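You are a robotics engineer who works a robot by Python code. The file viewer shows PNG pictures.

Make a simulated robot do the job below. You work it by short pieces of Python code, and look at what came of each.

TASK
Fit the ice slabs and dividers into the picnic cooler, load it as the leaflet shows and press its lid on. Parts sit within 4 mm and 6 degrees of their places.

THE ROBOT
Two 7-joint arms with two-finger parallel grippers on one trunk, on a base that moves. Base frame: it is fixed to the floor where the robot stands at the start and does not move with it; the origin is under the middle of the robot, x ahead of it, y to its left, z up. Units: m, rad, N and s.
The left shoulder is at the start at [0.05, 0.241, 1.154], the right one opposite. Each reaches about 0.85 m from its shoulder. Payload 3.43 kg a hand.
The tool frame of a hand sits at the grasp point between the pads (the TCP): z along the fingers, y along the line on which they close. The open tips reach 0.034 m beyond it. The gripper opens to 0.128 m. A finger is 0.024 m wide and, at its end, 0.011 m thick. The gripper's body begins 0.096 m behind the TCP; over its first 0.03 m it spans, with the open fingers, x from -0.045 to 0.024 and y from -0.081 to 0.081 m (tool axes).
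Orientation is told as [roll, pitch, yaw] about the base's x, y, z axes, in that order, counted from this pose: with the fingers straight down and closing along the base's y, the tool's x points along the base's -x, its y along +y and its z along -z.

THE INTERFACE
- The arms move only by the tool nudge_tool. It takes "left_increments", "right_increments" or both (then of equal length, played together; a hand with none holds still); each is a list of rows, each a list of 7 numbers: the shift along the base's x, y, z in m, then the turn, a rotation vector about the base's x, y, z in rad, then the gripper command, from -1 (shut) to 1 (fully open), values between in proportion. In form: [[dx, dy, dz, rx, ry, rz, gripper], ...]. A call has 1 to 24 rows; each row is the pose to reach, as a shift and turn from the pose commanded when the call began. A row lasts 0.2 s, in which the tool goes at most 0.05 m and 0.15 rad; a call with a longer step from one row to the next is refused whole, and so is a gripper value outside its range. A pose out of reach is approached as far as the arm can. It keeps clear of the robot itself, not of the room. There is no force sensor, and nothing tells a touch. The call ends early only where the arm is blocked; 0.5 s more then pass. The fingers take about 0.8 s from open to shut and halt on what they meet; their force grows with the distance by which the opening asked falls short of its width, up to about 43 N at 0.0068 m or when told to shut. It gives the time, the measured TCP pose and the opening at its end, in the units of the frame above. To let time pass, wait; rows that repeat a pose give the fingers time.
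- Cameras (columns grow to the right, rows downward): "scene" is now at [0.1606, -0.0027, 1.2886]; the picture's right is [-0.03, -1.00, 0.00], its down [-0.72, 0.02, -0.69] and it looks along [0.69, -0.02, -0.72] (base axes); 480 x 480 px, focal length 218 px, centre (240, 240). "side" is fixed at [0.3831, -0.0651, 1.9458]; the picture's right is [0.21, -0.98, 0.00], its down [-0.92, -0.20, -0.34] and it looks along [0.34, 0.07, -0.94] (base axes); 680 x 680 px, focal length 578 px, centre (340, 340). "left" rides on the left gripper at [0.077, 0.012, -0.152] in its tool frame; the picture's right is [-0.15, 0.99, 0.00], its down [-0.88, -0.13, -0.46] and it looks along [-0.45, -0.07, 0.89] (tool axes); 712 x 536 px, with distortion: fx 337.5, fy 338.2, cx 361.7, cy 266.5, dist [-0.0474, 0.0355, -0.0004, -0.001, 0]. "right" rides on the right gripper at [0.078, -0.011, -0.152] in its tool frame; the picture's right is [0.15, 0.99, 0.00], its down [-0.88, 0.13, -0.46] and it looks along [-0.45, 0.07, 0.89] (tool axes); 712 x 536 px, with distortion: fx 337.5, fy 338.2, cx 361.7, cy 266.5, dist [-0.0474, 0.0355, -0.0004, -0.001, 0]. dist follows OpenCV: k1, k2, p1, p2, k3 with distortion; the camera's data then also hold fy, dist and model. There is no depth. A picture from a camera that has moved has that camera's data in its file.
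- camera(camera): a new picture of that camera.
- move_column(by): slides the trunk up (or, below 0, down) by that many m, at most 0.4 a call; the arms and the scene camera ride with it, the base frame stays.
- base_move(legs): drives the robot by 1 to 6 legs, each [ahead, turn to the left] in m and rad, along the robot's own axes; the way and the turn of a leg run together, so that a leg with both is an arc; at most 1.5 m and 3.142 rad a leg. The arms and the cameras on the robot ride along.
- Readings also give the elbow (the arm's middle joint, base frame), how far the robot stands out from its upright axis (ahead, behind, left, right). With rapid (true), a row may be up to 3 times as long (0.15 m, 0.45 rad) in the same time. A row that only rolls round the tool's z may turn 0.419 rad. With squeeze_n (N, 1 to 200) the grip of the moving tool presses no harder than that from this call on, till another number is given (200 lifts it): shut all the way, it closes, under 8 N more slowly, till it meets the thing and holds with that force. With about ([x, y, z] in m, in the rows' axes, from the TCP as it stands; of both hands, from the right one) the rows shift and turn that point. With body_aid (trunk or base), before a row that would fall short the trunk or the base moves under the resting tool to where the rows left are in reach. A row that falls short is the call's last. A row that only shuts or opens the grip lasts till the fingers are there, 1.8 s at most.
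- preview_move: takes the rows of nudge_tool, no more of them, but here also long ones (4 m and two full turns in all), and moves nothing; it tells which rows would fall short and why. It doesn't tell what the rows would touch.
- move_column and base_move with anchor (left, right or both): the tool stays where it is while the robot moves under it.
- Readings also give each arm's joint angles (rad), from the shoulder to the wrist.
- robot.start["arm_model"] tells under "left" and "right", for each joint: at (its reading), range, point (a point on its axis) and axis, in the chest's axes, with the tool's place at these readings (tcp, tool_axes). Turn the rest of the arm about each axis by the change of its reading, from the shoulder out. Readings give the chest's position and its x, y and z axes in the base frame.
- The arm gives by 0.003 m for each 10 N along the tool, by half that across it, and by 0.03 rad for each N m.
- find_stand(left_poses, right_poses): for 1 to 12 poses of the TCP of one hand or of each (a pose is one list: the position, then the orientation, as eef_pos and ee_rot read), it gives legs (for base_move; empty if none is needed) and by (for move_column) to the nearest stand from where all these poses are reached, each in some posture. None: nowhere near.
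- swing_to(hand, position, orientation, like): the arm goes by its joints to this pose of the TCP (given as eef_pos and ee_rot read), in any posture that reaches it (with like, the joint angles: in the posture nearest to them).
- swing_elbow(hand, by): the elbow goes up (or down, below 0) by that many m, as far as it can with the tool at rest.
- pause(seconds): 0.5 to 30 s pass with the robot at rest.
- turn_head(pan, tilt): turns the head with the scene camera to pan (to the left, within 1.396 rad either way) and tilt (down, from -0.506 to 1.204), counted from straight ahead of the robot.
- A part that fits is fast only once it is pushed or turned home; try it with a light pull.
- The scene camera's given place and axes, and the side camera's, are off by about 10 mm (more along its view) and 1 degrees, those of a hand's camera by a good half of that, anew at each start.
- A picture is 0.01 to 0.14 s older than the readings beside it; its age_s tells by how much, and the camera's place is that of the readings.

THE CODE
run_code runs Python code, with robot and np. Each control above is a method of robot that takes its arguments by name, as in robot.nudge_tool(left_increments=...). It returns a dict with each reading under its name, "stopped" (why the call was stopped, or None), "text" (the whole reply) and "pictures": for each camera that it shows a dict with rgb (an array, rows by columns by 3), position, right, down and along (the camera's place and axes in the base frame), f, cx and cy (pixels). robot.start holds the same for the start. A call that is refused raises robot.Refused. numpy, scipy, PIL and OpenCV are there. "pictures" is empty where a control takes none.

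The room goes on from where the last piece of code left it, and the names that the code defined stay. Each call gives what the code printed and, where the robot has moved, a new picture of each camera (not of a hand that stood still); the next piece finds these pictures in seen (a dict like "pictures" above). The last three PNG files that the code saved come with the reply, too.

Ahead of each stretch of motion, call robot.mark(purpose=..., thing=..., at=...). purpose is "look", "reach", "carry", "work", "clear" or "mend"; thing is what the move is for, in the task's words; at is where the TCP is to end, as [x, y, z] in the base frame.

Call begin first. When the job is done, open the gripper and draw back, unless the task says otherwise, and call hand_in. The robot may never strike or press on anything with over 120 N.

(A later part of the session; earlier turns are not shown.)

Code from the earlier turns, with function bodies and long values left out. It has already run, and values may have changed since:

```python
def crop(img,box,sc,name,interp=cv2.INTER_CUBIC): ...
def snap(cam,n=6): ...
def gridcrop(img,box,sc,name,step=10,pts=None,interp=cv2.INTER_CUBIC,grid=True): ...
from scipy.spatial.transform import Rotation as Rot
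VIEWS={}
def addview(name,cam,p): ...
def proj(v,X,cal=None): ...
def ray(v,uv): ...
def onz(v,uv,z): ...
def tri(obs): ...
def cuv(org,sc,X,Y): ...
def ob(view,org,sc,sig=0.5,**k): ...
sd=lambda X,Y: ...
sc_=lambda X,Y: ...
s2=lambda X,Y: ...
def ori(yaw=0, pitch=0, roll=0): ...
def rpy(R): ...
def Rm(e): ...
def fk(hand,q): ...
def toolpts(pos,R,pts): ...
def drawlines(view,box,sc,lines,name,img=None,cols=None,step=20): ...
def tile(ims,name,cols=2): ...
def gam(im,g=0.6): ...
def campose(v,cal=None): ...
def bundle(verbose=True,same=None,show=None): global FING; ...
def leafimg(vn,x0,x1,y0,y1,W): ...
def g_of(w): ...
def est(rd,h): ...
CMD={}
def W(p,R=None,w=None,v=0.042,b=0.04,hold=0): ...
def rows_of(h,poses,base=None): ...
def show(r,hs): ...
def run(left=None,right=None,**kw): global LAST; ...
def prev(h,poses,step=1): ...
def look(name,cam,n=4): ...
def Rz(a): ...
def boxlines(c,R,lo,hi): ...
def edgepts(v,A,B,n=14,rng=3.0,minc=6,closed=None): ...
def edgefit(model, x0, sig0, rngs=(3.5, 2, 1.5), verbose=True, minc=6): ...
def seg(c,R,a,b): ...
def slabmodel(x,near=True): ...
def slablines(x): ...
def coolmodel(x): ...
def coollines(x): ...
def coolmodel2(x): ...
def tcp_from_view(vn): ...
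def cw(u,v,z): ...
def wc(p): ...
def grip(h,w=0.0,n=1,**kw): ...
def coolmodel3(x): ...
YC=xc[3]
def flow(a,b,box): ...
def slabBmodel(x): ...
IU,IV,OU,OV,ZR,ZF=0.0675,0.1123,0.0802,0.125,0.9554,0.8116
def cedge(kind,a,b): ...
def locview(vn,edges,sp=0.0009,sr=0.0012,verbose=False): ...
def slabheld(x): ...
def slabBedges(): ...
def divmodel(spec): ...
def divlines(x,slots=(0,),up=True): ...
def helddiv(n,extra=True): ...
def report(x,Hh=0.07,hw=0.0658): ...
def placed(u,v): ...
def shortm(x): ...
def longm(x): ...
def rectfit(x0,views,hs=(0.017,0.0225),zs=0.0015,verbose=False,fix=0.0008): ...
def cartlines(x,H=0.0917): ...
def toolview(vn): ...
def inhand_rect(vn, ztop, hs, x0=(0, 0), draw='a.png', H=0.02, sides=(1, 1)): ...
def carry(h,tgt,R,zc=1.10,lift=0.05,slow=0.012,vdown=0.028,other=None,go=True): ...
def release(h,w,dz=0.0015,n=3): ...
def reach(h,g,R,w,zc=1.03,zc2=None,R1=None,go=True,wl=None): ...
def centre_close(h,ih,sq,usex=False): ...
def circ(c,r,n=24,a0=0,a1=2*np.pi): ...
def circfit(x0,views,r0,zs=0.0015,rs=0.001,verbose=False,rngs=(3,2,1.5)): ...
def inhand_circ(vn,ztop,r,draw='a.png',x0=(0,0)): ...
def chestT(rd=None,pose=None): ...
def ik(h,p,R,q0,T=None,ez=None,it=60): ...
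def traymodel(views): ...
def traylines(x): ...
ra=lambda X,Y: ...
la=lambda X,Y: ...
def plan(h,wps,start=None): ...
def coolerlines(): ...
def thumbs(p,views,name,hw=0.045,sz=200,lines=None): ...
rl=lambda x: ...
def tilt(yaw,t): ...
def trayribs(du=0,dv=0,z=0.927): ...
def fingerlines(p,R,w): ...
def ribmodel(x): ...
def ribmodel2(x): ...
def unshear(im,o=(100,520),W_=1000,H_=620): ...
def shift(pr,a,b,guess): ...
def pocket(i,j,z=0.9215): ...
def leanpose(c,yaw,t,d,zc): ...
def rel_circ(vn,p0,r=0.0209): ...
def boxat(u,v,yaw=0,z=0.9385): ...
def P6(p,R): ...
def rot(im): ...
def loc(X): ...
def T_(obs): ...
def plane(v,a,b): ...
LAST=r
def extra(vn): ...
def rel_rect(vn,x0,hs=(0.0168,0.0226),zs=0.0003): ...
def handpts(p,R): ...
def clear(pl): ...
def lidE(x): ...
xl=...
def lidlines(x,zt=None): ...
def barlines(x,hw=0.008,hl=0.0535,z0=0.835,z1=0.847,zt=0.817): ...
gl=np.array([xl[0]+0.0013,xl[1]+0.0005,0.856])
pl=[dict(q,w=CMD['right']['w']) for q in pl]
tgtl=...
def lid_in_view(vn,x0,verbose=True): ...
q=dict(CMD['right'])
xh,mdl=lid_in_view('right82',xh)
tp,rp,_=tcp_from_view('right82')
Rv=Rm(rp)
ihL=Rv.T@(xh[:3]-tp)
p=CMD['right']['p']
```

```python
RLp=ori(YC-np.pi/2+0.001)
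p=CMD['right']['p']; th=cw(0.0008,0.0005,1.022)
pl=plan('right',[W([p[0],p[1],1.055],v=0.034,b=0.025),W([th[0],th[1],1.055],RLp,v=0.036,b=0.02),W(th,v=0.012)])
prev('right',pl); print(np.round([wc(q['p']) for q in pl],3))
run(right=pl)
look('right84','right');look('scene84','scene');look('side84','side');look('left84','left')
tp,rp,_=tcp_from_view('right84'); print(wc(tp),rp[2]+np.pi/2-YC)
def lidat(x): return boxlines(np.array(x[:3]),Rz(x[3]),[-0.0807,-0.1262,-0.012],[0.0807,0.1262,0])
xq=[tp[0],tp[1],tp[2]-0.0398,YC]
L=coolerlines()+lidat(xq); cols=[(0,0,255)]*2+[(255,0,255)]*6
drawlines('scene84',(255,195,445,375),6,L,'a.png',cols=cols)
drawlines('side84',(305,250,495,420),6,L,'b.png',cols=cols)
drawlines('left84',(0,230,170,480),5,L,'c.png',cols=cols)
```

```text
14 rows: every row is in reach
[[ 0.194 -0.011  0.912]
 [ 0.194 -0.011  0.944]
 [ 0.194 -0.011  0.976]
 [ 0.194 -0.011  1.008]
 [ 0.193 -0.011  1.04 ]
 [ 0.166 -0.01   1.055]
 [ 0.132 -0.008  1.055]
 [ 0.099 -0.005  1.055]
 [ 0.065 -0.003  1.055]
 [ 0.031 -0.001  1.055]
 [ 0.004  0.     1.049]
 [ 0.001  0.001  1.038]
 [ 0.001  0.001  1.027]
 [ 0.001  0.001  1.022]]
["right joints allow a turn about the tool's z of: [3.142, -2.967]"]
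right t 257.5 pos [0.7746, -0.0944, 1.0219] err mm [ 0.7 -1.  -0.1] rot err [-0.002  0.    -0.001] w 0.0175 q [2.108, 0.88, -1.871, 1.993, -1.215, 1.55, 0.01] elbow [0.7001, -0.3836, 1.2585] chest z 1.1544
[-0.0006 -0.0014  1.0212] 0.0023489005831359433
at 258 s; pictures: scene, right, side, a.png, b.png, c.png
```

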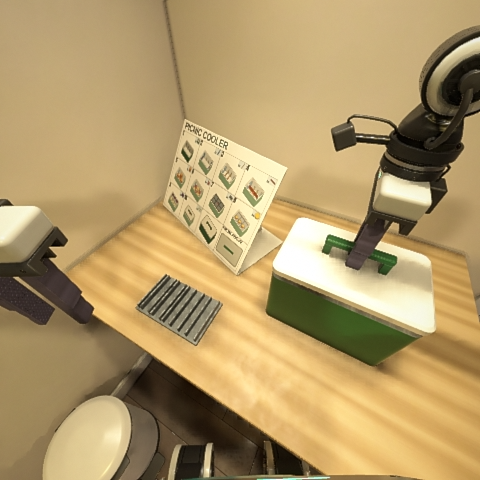

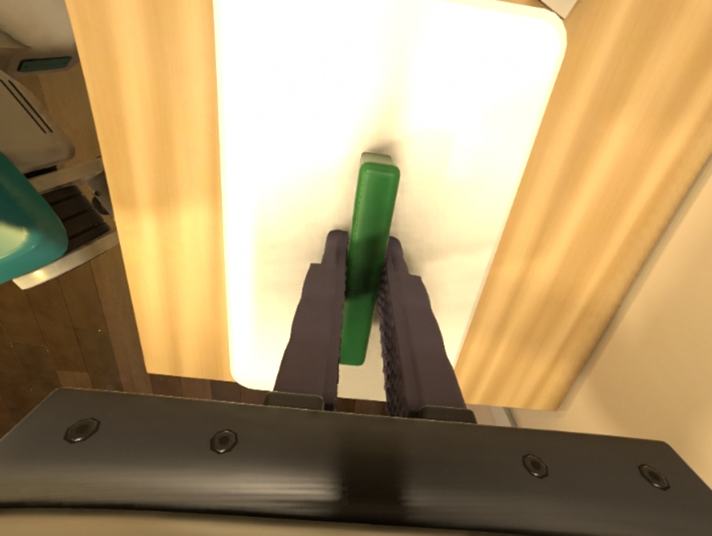

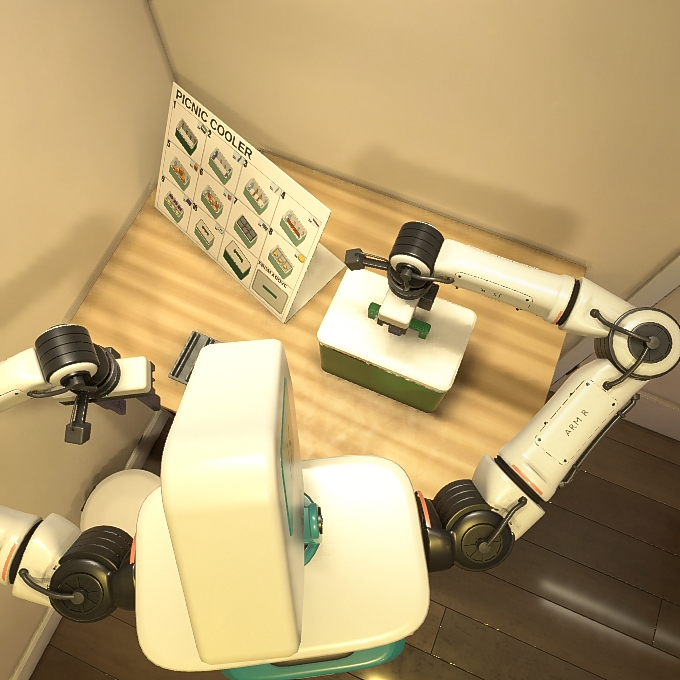

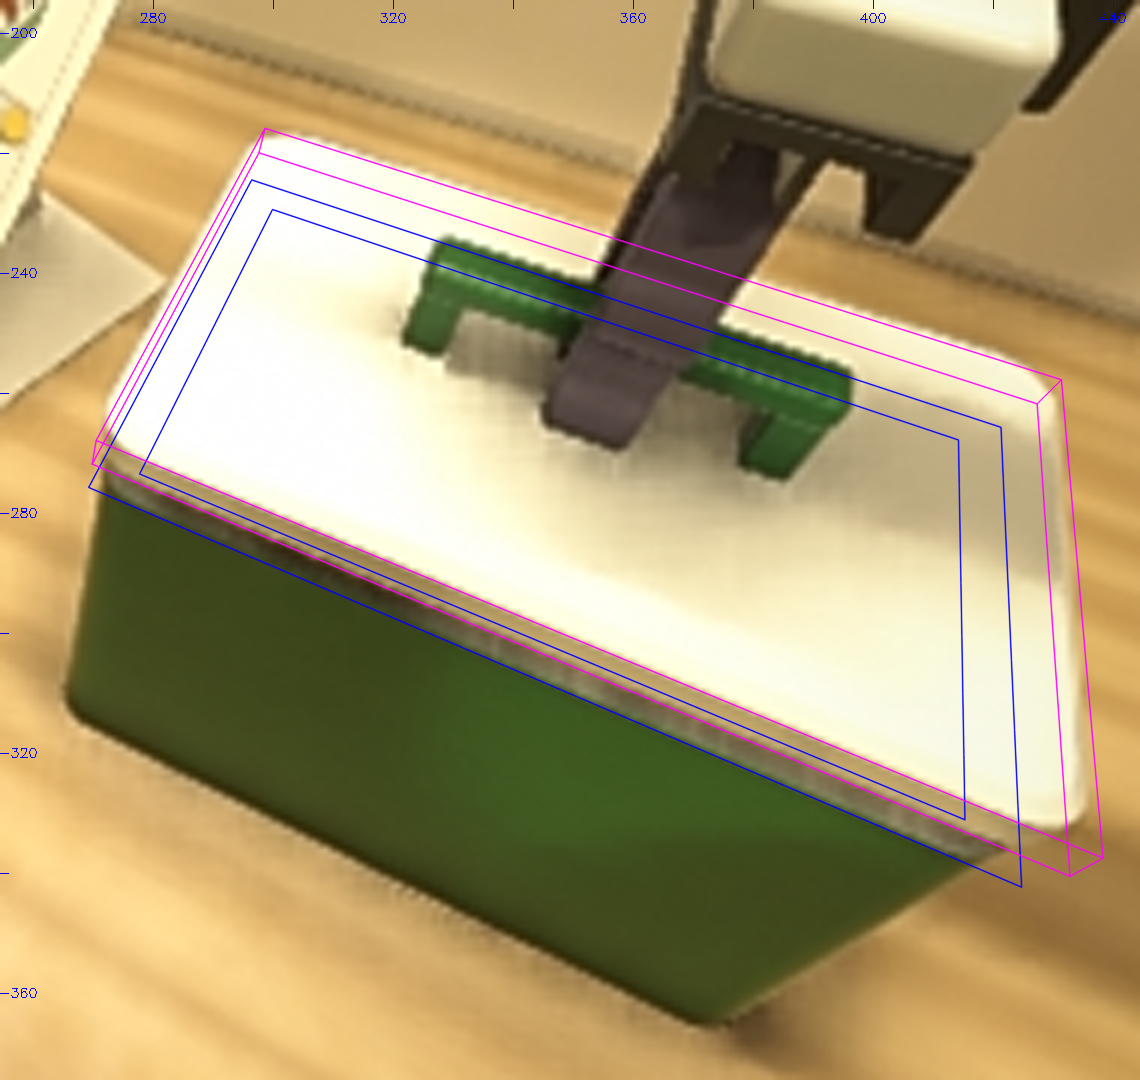

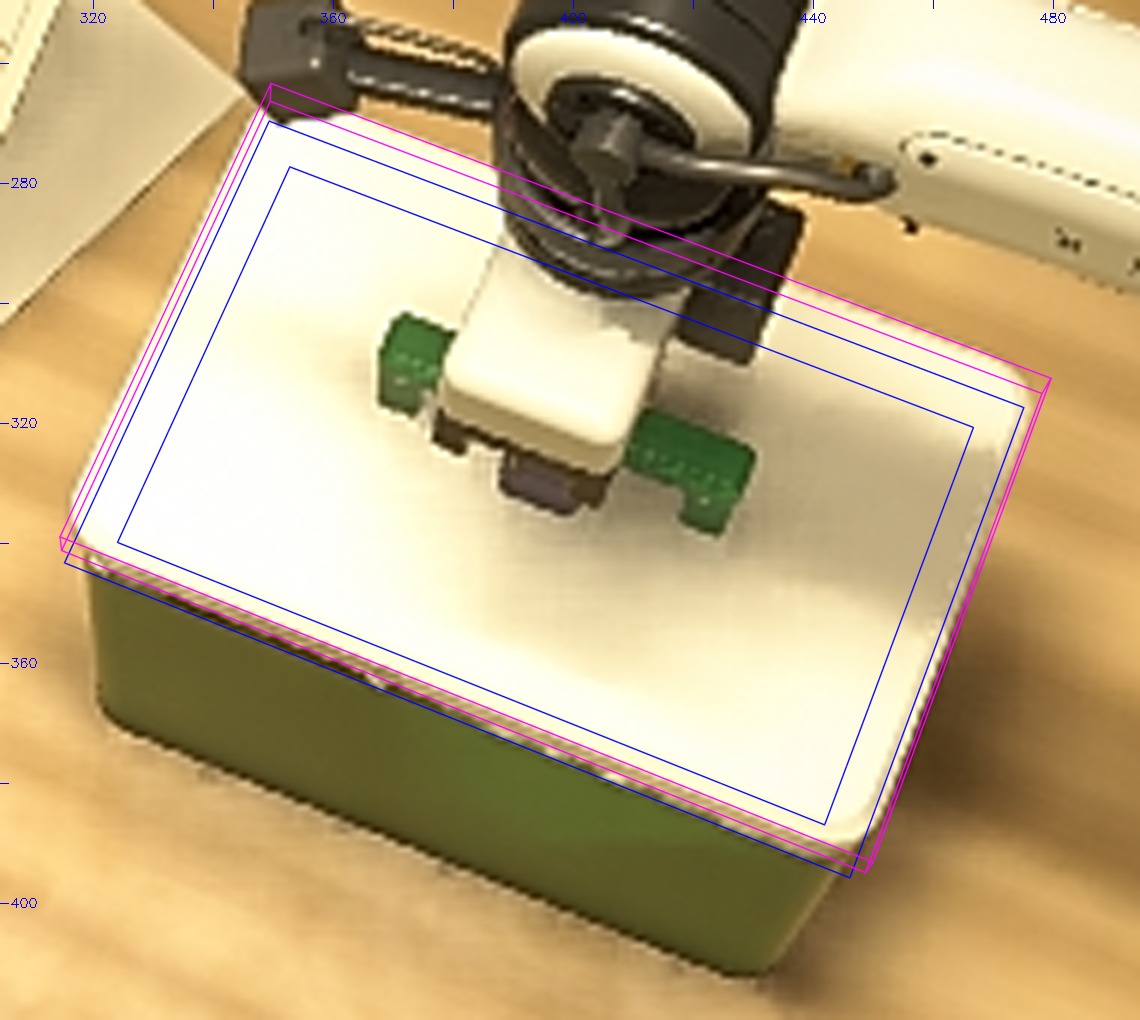

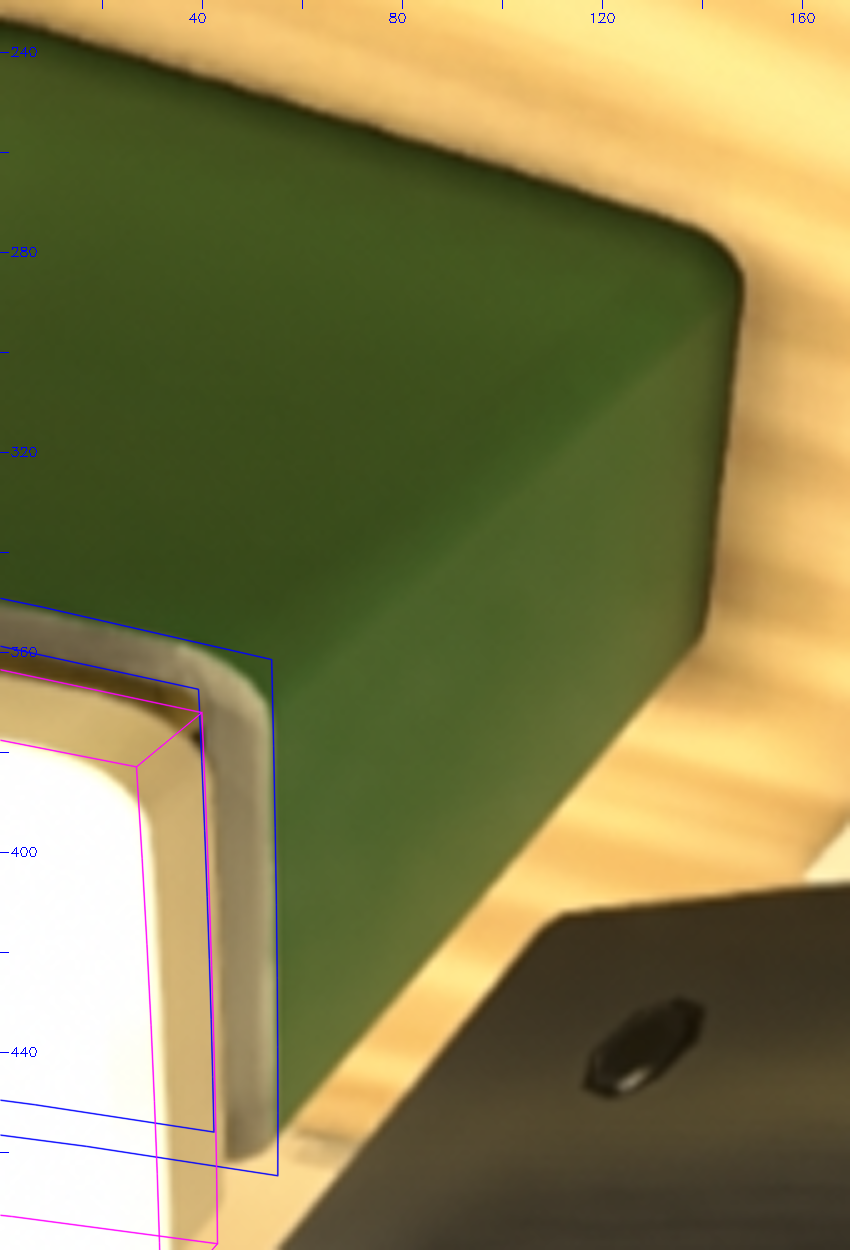

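```python
locview('scene84',[('oF',-0.1,0.08),('bF',-0.1,0.1)],sp=0.0007,sr=0.0005)
print(VIEWS['scene81']['d'],VIEWS['scene70']['d'],VIEWS['scene75']['d'])
VIEWS['side84']['d']=VIEWS['side81']['d'].copy()
locview('left84',[('oF',0.07,0.105),('oL',-0.06,0.06),('bF',0.02,0.10),('bL',-0.05,0.05)],sp=0.0012,sr=0.002,verbose=True)
def lidmodel(views):
    def model(x):
        c=cw(x[0],x[1],x[2]); R=Rz(YC+x[3])@Rot.from_rotvec([x[4],x[5],0]).as_matrix(); a,b,t=x[6:9]; E=[]
        S=lambda vn,A,B,w=1:(vn,)+seg(c,R,A,B)+(w,)
        sc,sd,lf=views
        if sc: E+=[S(sc,[-a,-0.1,0],[-a,0.1,0]),S(sc,[-a,-0.1,-t],[-a,0.1,-t]),S(sc,[-0.06,b,0],[0.06,b,0]),S(sc,[-0.06,-b,0],[0.06,-b,0])]
        if sd: E+=[S(sd,[-0.06,b,0],[0.04,b,0]),S(sd,[-0.06,-b,0],[0.06,-b,0],0.6),S(sd,[a,-0.1,0],[a,-0.06,0],0.5)]
        if lf: E+=[S(lf,[-0.06,b,0],[0.06,b,0]),S(lf,[-0.06,b,-t],[0.06,b,-t]),S(lf,[-a,0.085,0],[-a,0.108,0]),S(lf,[-a,0.085,-t],[-a,0.108,-t])]
        return E
    return model
m=lidmodel(('scene84','side84','left84'))
xf=edgefit(m,[0,0,0.9815,0,0,0,0.0805,0.1256,0.012],[.002,.002,.001,.01,.005,.005,.0005,.0005,.001],rngs=(3,2,1.5),minc=3)
xh,mdl=lid_in_view('right84',[tp[0],tp[1],tp[2]-0.0398,YC,0.0088,0.0555,0.04],verbose=False)
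tp,rp,_=tcp_from_view('right84'); Rv=Rm(rp); print('lid centre in tool',np.round(Rv.T@(xh[:3]-tp)*1000,1),'yaw diff',xh[3]-np.pi/2-rp[2],rp, wc(est(LAST,'right')[2]))
drawlines('scene84',(255,195,445,375),6,[e[1:3] for e in m(xf) if e[0]=='scene84']+coolerlines()[:1],'a.png')
drawlines('left84',(0,230,170,480),5,[e[1:3] for e in m(xf) if e[0]=='left84']+coolerlines()[:1],'c.png')
```

```text
scene84 d [-0.2  0.  -0.2  0.   0.1 -0. ]
[ 0.0001 -0.0006 -0.0008 -0.0001  0.0002 -0.0001] [ 0.0003 -0.0006 -0.0011 -0.      0.0003 -0.    ] [-0.0001 -0.0006 -0.0006 -0.0001  0.0003 -0.    ]
x [ 0.0002 -0.0003 -0.0007 -0.0003 -0.0003  0.0001] 
sd [0.9 0.8 0.8 1.7 1.8 1.6] 
res [('left84', 8, -0.6), ('left84', 14, -0.1), ('left84', 14, 0.3), ('left84', 14, 0.1)]
left84 d [ 0.2 -0.3 -0.7 -0.3 -0.3  0.1]
x [-0.0008  0.0005  0.9811 -0.0007 -0.0017  0.0016  0.0805  0.1259  0.0116] 
sd [0.7 0.4 0.6 3.8 3.5 4.  0.4 0.3 0.4] 
res [('scene84', 14, 0.0), ('scene84', 14, 0.0), ('scene84', 14, 0.2), ('scene84', 13, -0.1), ('side84', 14, -0.3), ('side84', 14, -0.2), ('side84', 14, 0.2), ('left84', 14, 0.1), ('left84', 14, -0.0), ('left84', 0, None), ('left84', 6, -0.1)]
lid centre in tool [-0.1 -0.3 39.9] yaw diff -0.002398002949266509 [-0.0002 -0.0015 -1.7556] [-0.0002 -0.0001  1.0222]
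at 258 s; pictures: a.png, c.png
```

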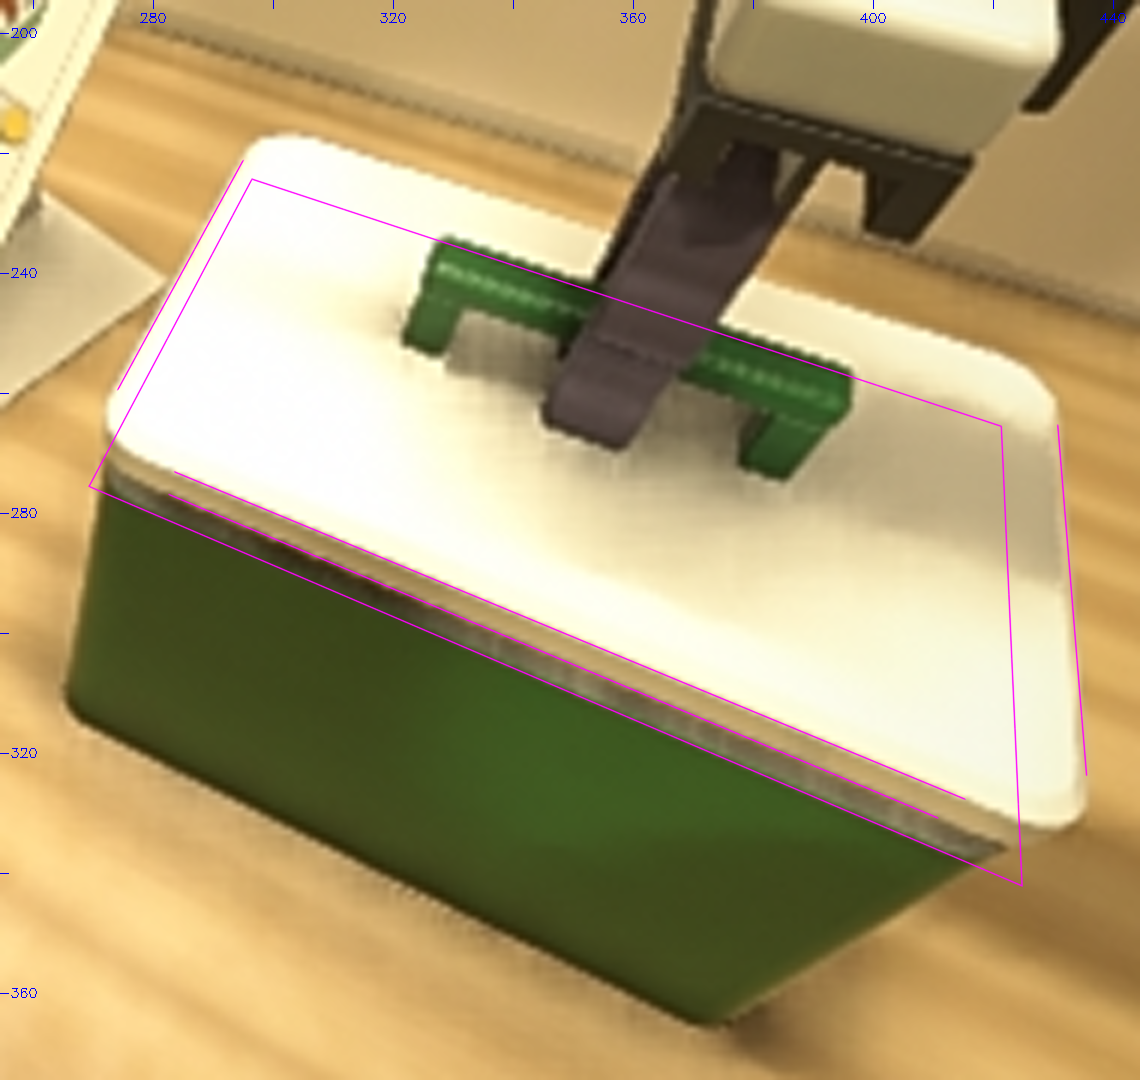

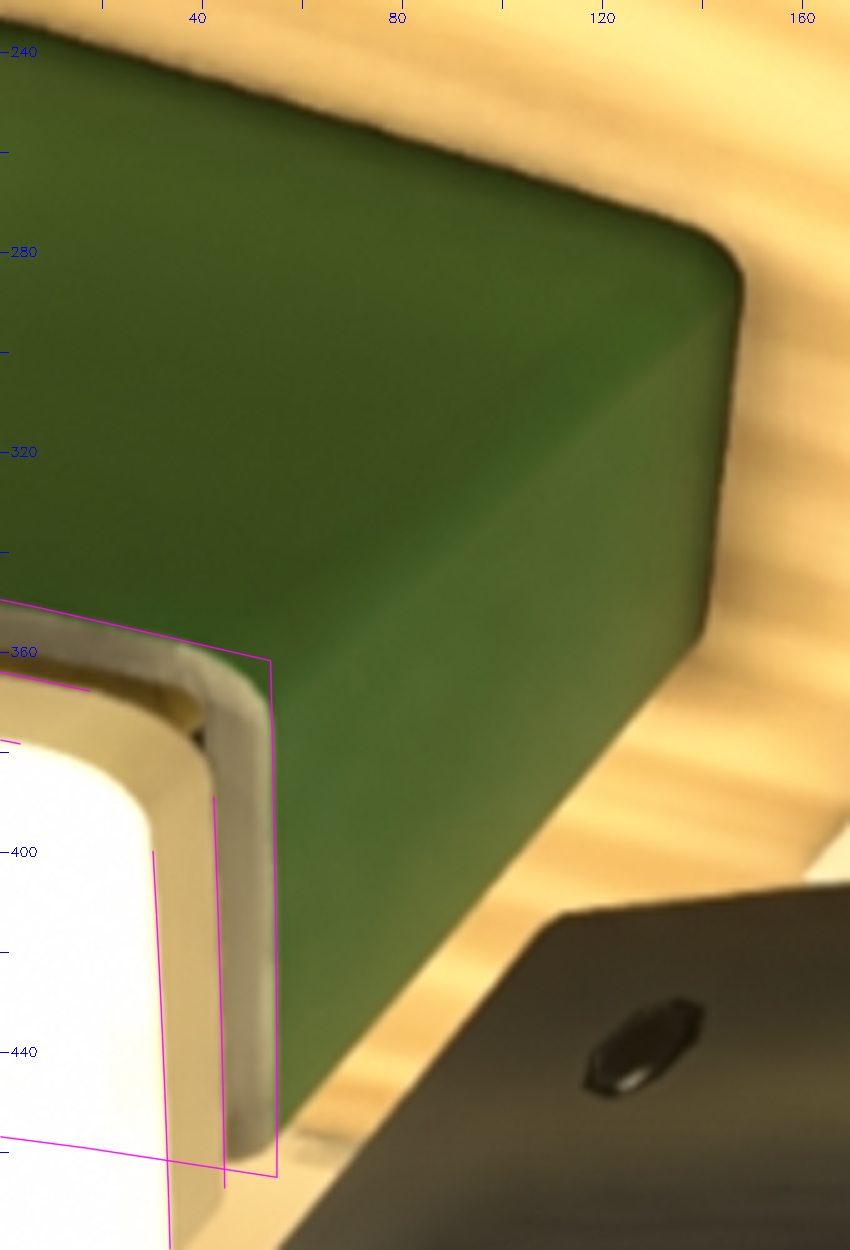

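```python
p=CMD['right']['p']+Rz(YC)@np.array([0.0004,-0.0002,0])
run(right=[dict(CMD['right'],p=np.array([p[0],p[1],z])) for z in (1.018,1.0145,1.0115,1.009,1.007)])
look('right85','right');look('scene85','scene');look('side85','side');look('left85','left')
def lidcheck(n,z0=0.968,draw=True):
    VIEWS['scene'+n]['d']=np.zeros(6); locview('scene'+n,[('bF',-0.1,0.1)],sp=0.0006,sr=0.0005)
    VIEWS['side'+n]['d']=VIEWS['side81']['d'].copy()
    locview('left'+n,[('oF',0.07,0.105),('oL',-0.06,0.06),('bF',0.02,0.10),('bL',-0.05,0.05)],sp=0.0012,sr=0.002)
    m=lidmodel(('scene'+n,'side'+n,'left'+n))
    x=edgefit(m,[0,0,z0,0,0,0,0.0805,0.1259,0.0116],[.002,.002,.002,.01,.005,.005,.0003,.0003,.0003],rngs=(3,2,1.5),minc=3,verbose=False)
    print('lid u,v,gap mm',np.round([x[0]*1e3,x[1]*1e3,(x[2]-x[8]-ZR)*1e3],1),'turn/tilt deg',np.round(np.degrees(x[3:6]),2))
    tile([gridcrop(VIEWS['left'+n]['rgb'],(0,330,90,490),6,None),gridcrop(VIEWS['scene'+n]['rgb'],(260,245,440,375),5,None)],'a.png')
    return x
x85=lidcheck('85',LAST['right_eef_pos'][2]-0.0405)
```

```text
["right joints allow a turn about the tool's z of: [3.142, -2.967]"]
right t 258.7 pos [0.7739, -0.094, 1.0097] err mm [-0.4 -0.4  2.7] rot err [-0.001 -0.003 -0.   ] w 0.0175 q [2.084, 0.887, -1.881, 2.009, -1.246, 1.525, 0.017] elbow [0.7043, -0.3859, 1.2555] chest z 1.1544
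scene85 d [-0.1  0.  -0.   0.   0.  -0. ]
left85 d [ 0.3 -0.  -0.1 -0.3  0.   0.2]
lid u,v,gap mm [0.  0.5 1.9] turn/tilt deg [-0.16  0.    0.07]
at 259 s; pictures: scene, right, side, a.png
```

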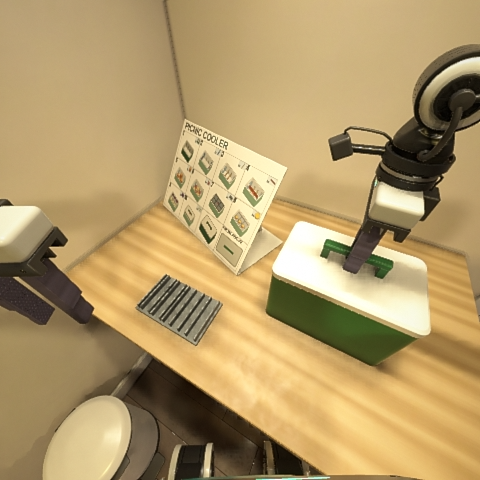

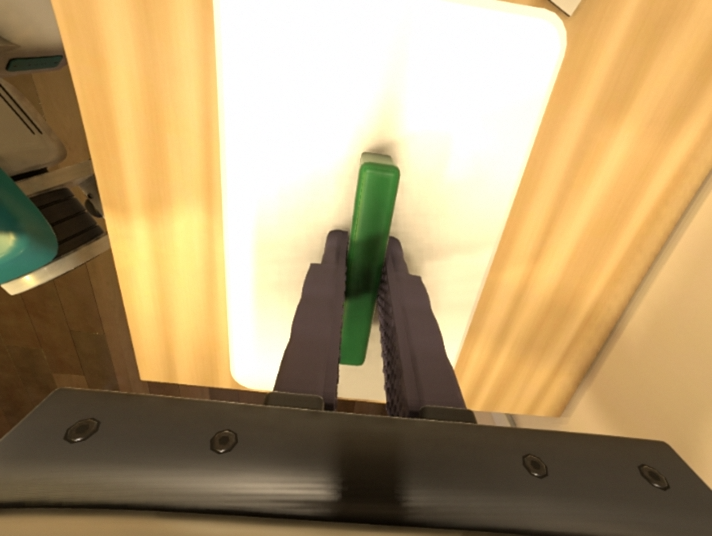

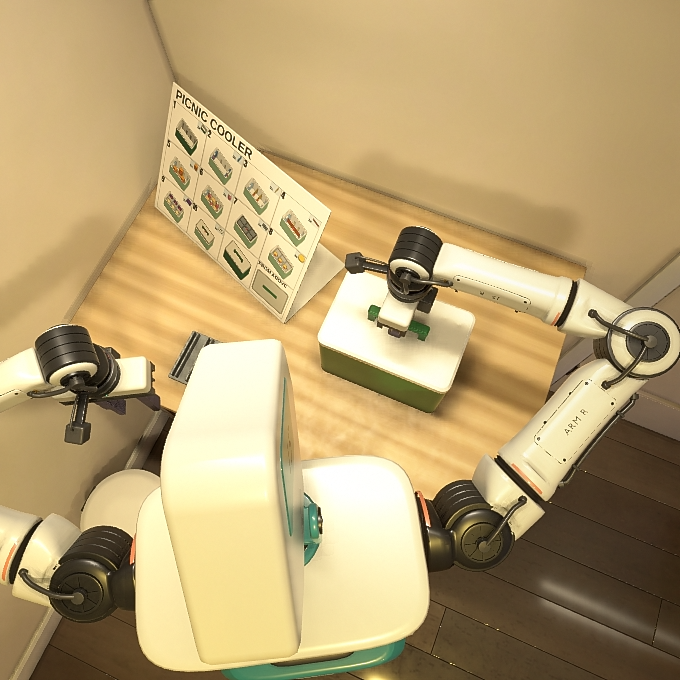

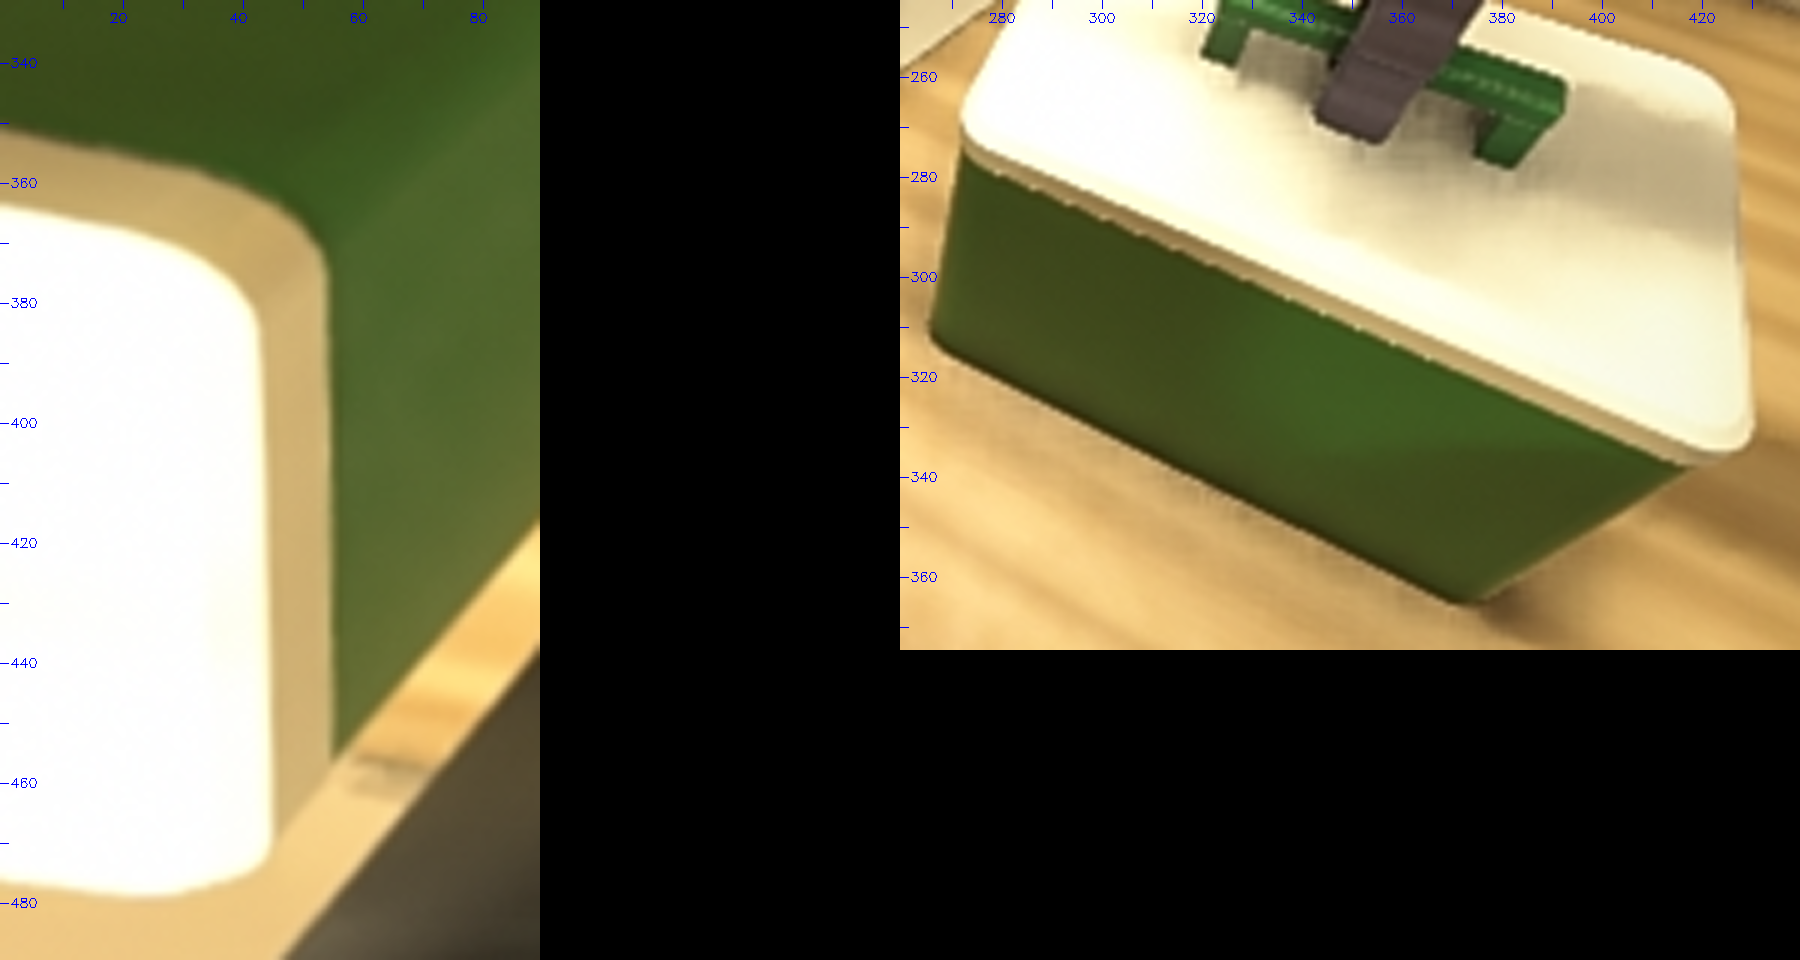

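```python
robot.mark(purpose='work',thing='lid',at=[float(a) for a in cw(0,0,1.0075)])
p=CMD['right']['p']
run(right=[dict(CMD['right'],p=np.array([p[0],p[1],z])) for z in (1.004,1.001,0.9985)])
look('right86','right');look('scene86','scene');look('side86','side');look('left86','left')
x86=lidcheck('86',LAST['right_eef_pos'][2]-0.0405)
tp,rp,_=tcp_from_view('right86'); xh,mdl=lid_in_view('right86',[tp[0],tp[1],tp[2]-0.0398,YC,0.0088,0.0555,0.04],verbose=False)
print('lid centre in tool',np.round(Rm(rp).T@(xh[:3]-tp)*1000,1),tp,est(LAST,'right')[2])
```

```text
["right joints allow a turn about the tool's z of: [3.142, -2.967]"]
right t 259.5 pos [0.7737, -0.0938, 1.0095] err mm [-0.6 -0.2 11. ] rot err [ 0.001 -0.003 -0.   ] w 0.0175 q [2.079, 0.885, -1.88, 2.005, -1.25, 1.525, 0.016] elbow [0.7057, -0.3897, 1.2514] chest z 1.1551
scene86 d [-0.1  0.  -0.   0.   0.  -0. ]
left86 d [-0.3 -0.6  0.2 -0.4  0.1 -0.7]
lid u,v,gap mm [-0.2  0.7  2. ] turn/tilt deg [-0.17  0.09  0.04]
lid centre in tool [-0.1 -0.2 39.8] [ 0.7735 -0.0954  1.0105] [ 0.7743 -0.0937  1.0098]
at 260 s; pictures: scene, side, a.png
```

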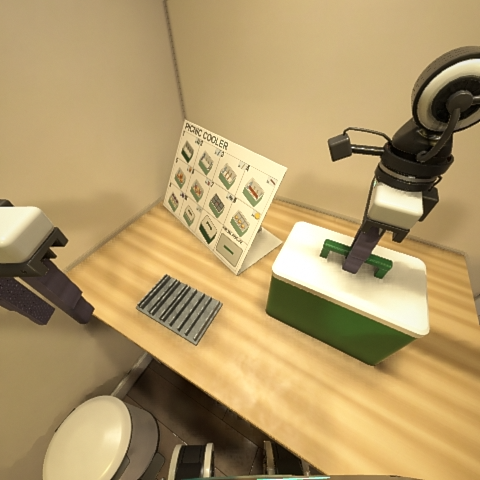

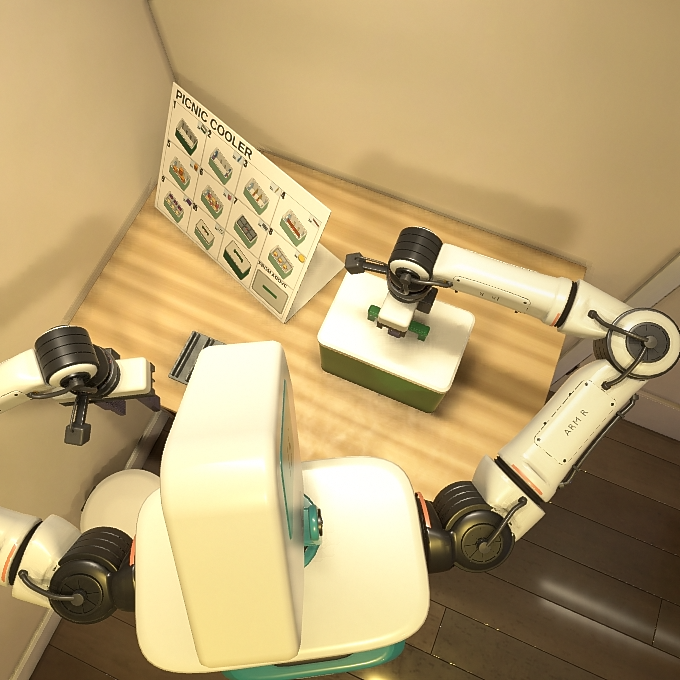

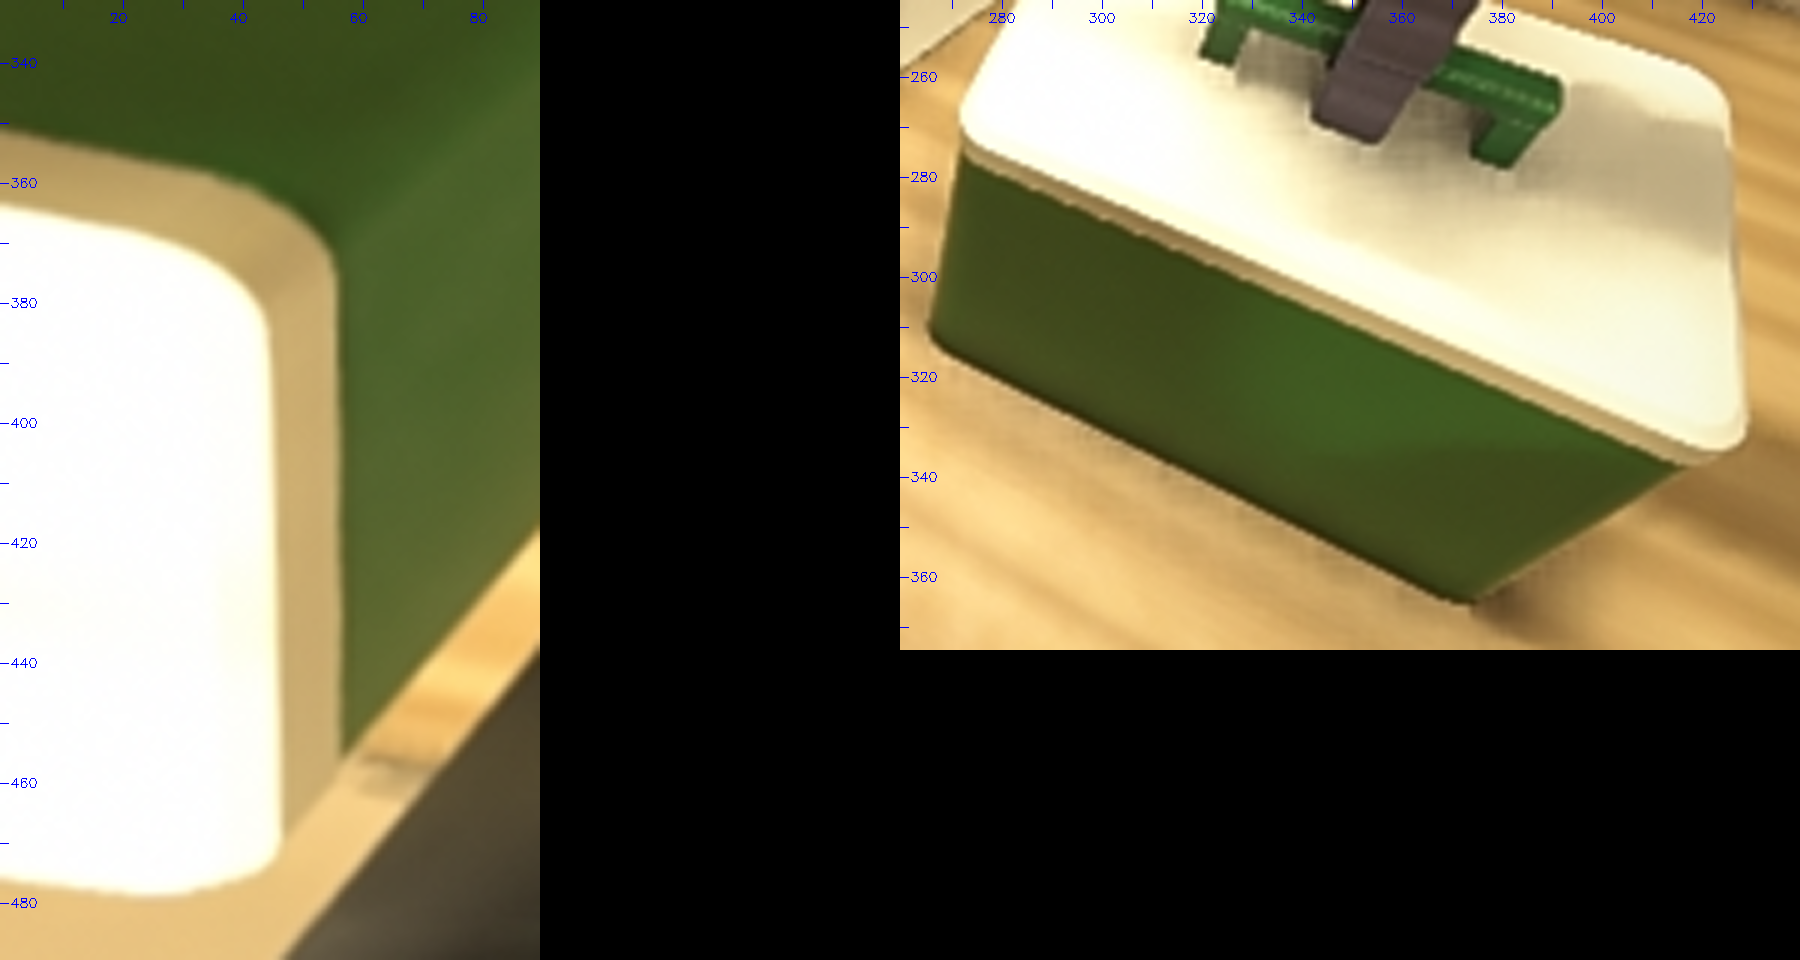

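```python
p=CMD['right']['p']
run(right=[dict(CMD['right'],p=np.array([p[0],p[1],z])) for z in (0.9955,0.9928)])
look('right87','right');look('scene87','scene');look('side87','side');look('left87','left')
x87=lidcheck('87',0.969)
tp,rp,_=tcp_from_view('right87'); xh,mdl=lid_in_view('right87',[tp[0],tp[1],tp[2]-0.0398,YC,0.0088,0.0555,0.04],verbose=False)
print('lid centre in tool',np.round(Rm(rp).T@(xh[:3]-tp)*1000,1),tp,est(LAST,'right')[2])
tile([gridcrop(VIEWS['side'+n]['rgb'],(310,325,400,385),7,None) for n in ('81','85','86','87')],'b.png')
```

```text
["right joints allow a turn about the tool's z of: [3.142, -2.967]"]
right t 260.1 pos [0.7746, -0.0932, 1.0068] err mm [ 0.3  0.4 14. ] rot err [-0.001 -0.004 -0.   ] w 0.0175 q [2.073, 0.885, -1.88, 2.005, -1.253, 1.524, 0.016] elbow [0.7046, -0.3869, 1.2513] chest z 1.1546
scene87 d [-0.1  0.  -0.   0.   0.  -0. ]
left87 d [-0.3 -1.   0.4 -0.2 -1.  -0.7]
lid u,v,gap mm [-0.5  0.3  1. ] turn/tilt deg [-0.07 -0.01 -0.11]
lid centre in tool [-0.  -0.2 39.7] [ 0.7716 -0.095   1.0093] [ 0.7732 -0.0948  1.0076]
at 260 s; pictures: scene, side, a.png, b.png
```

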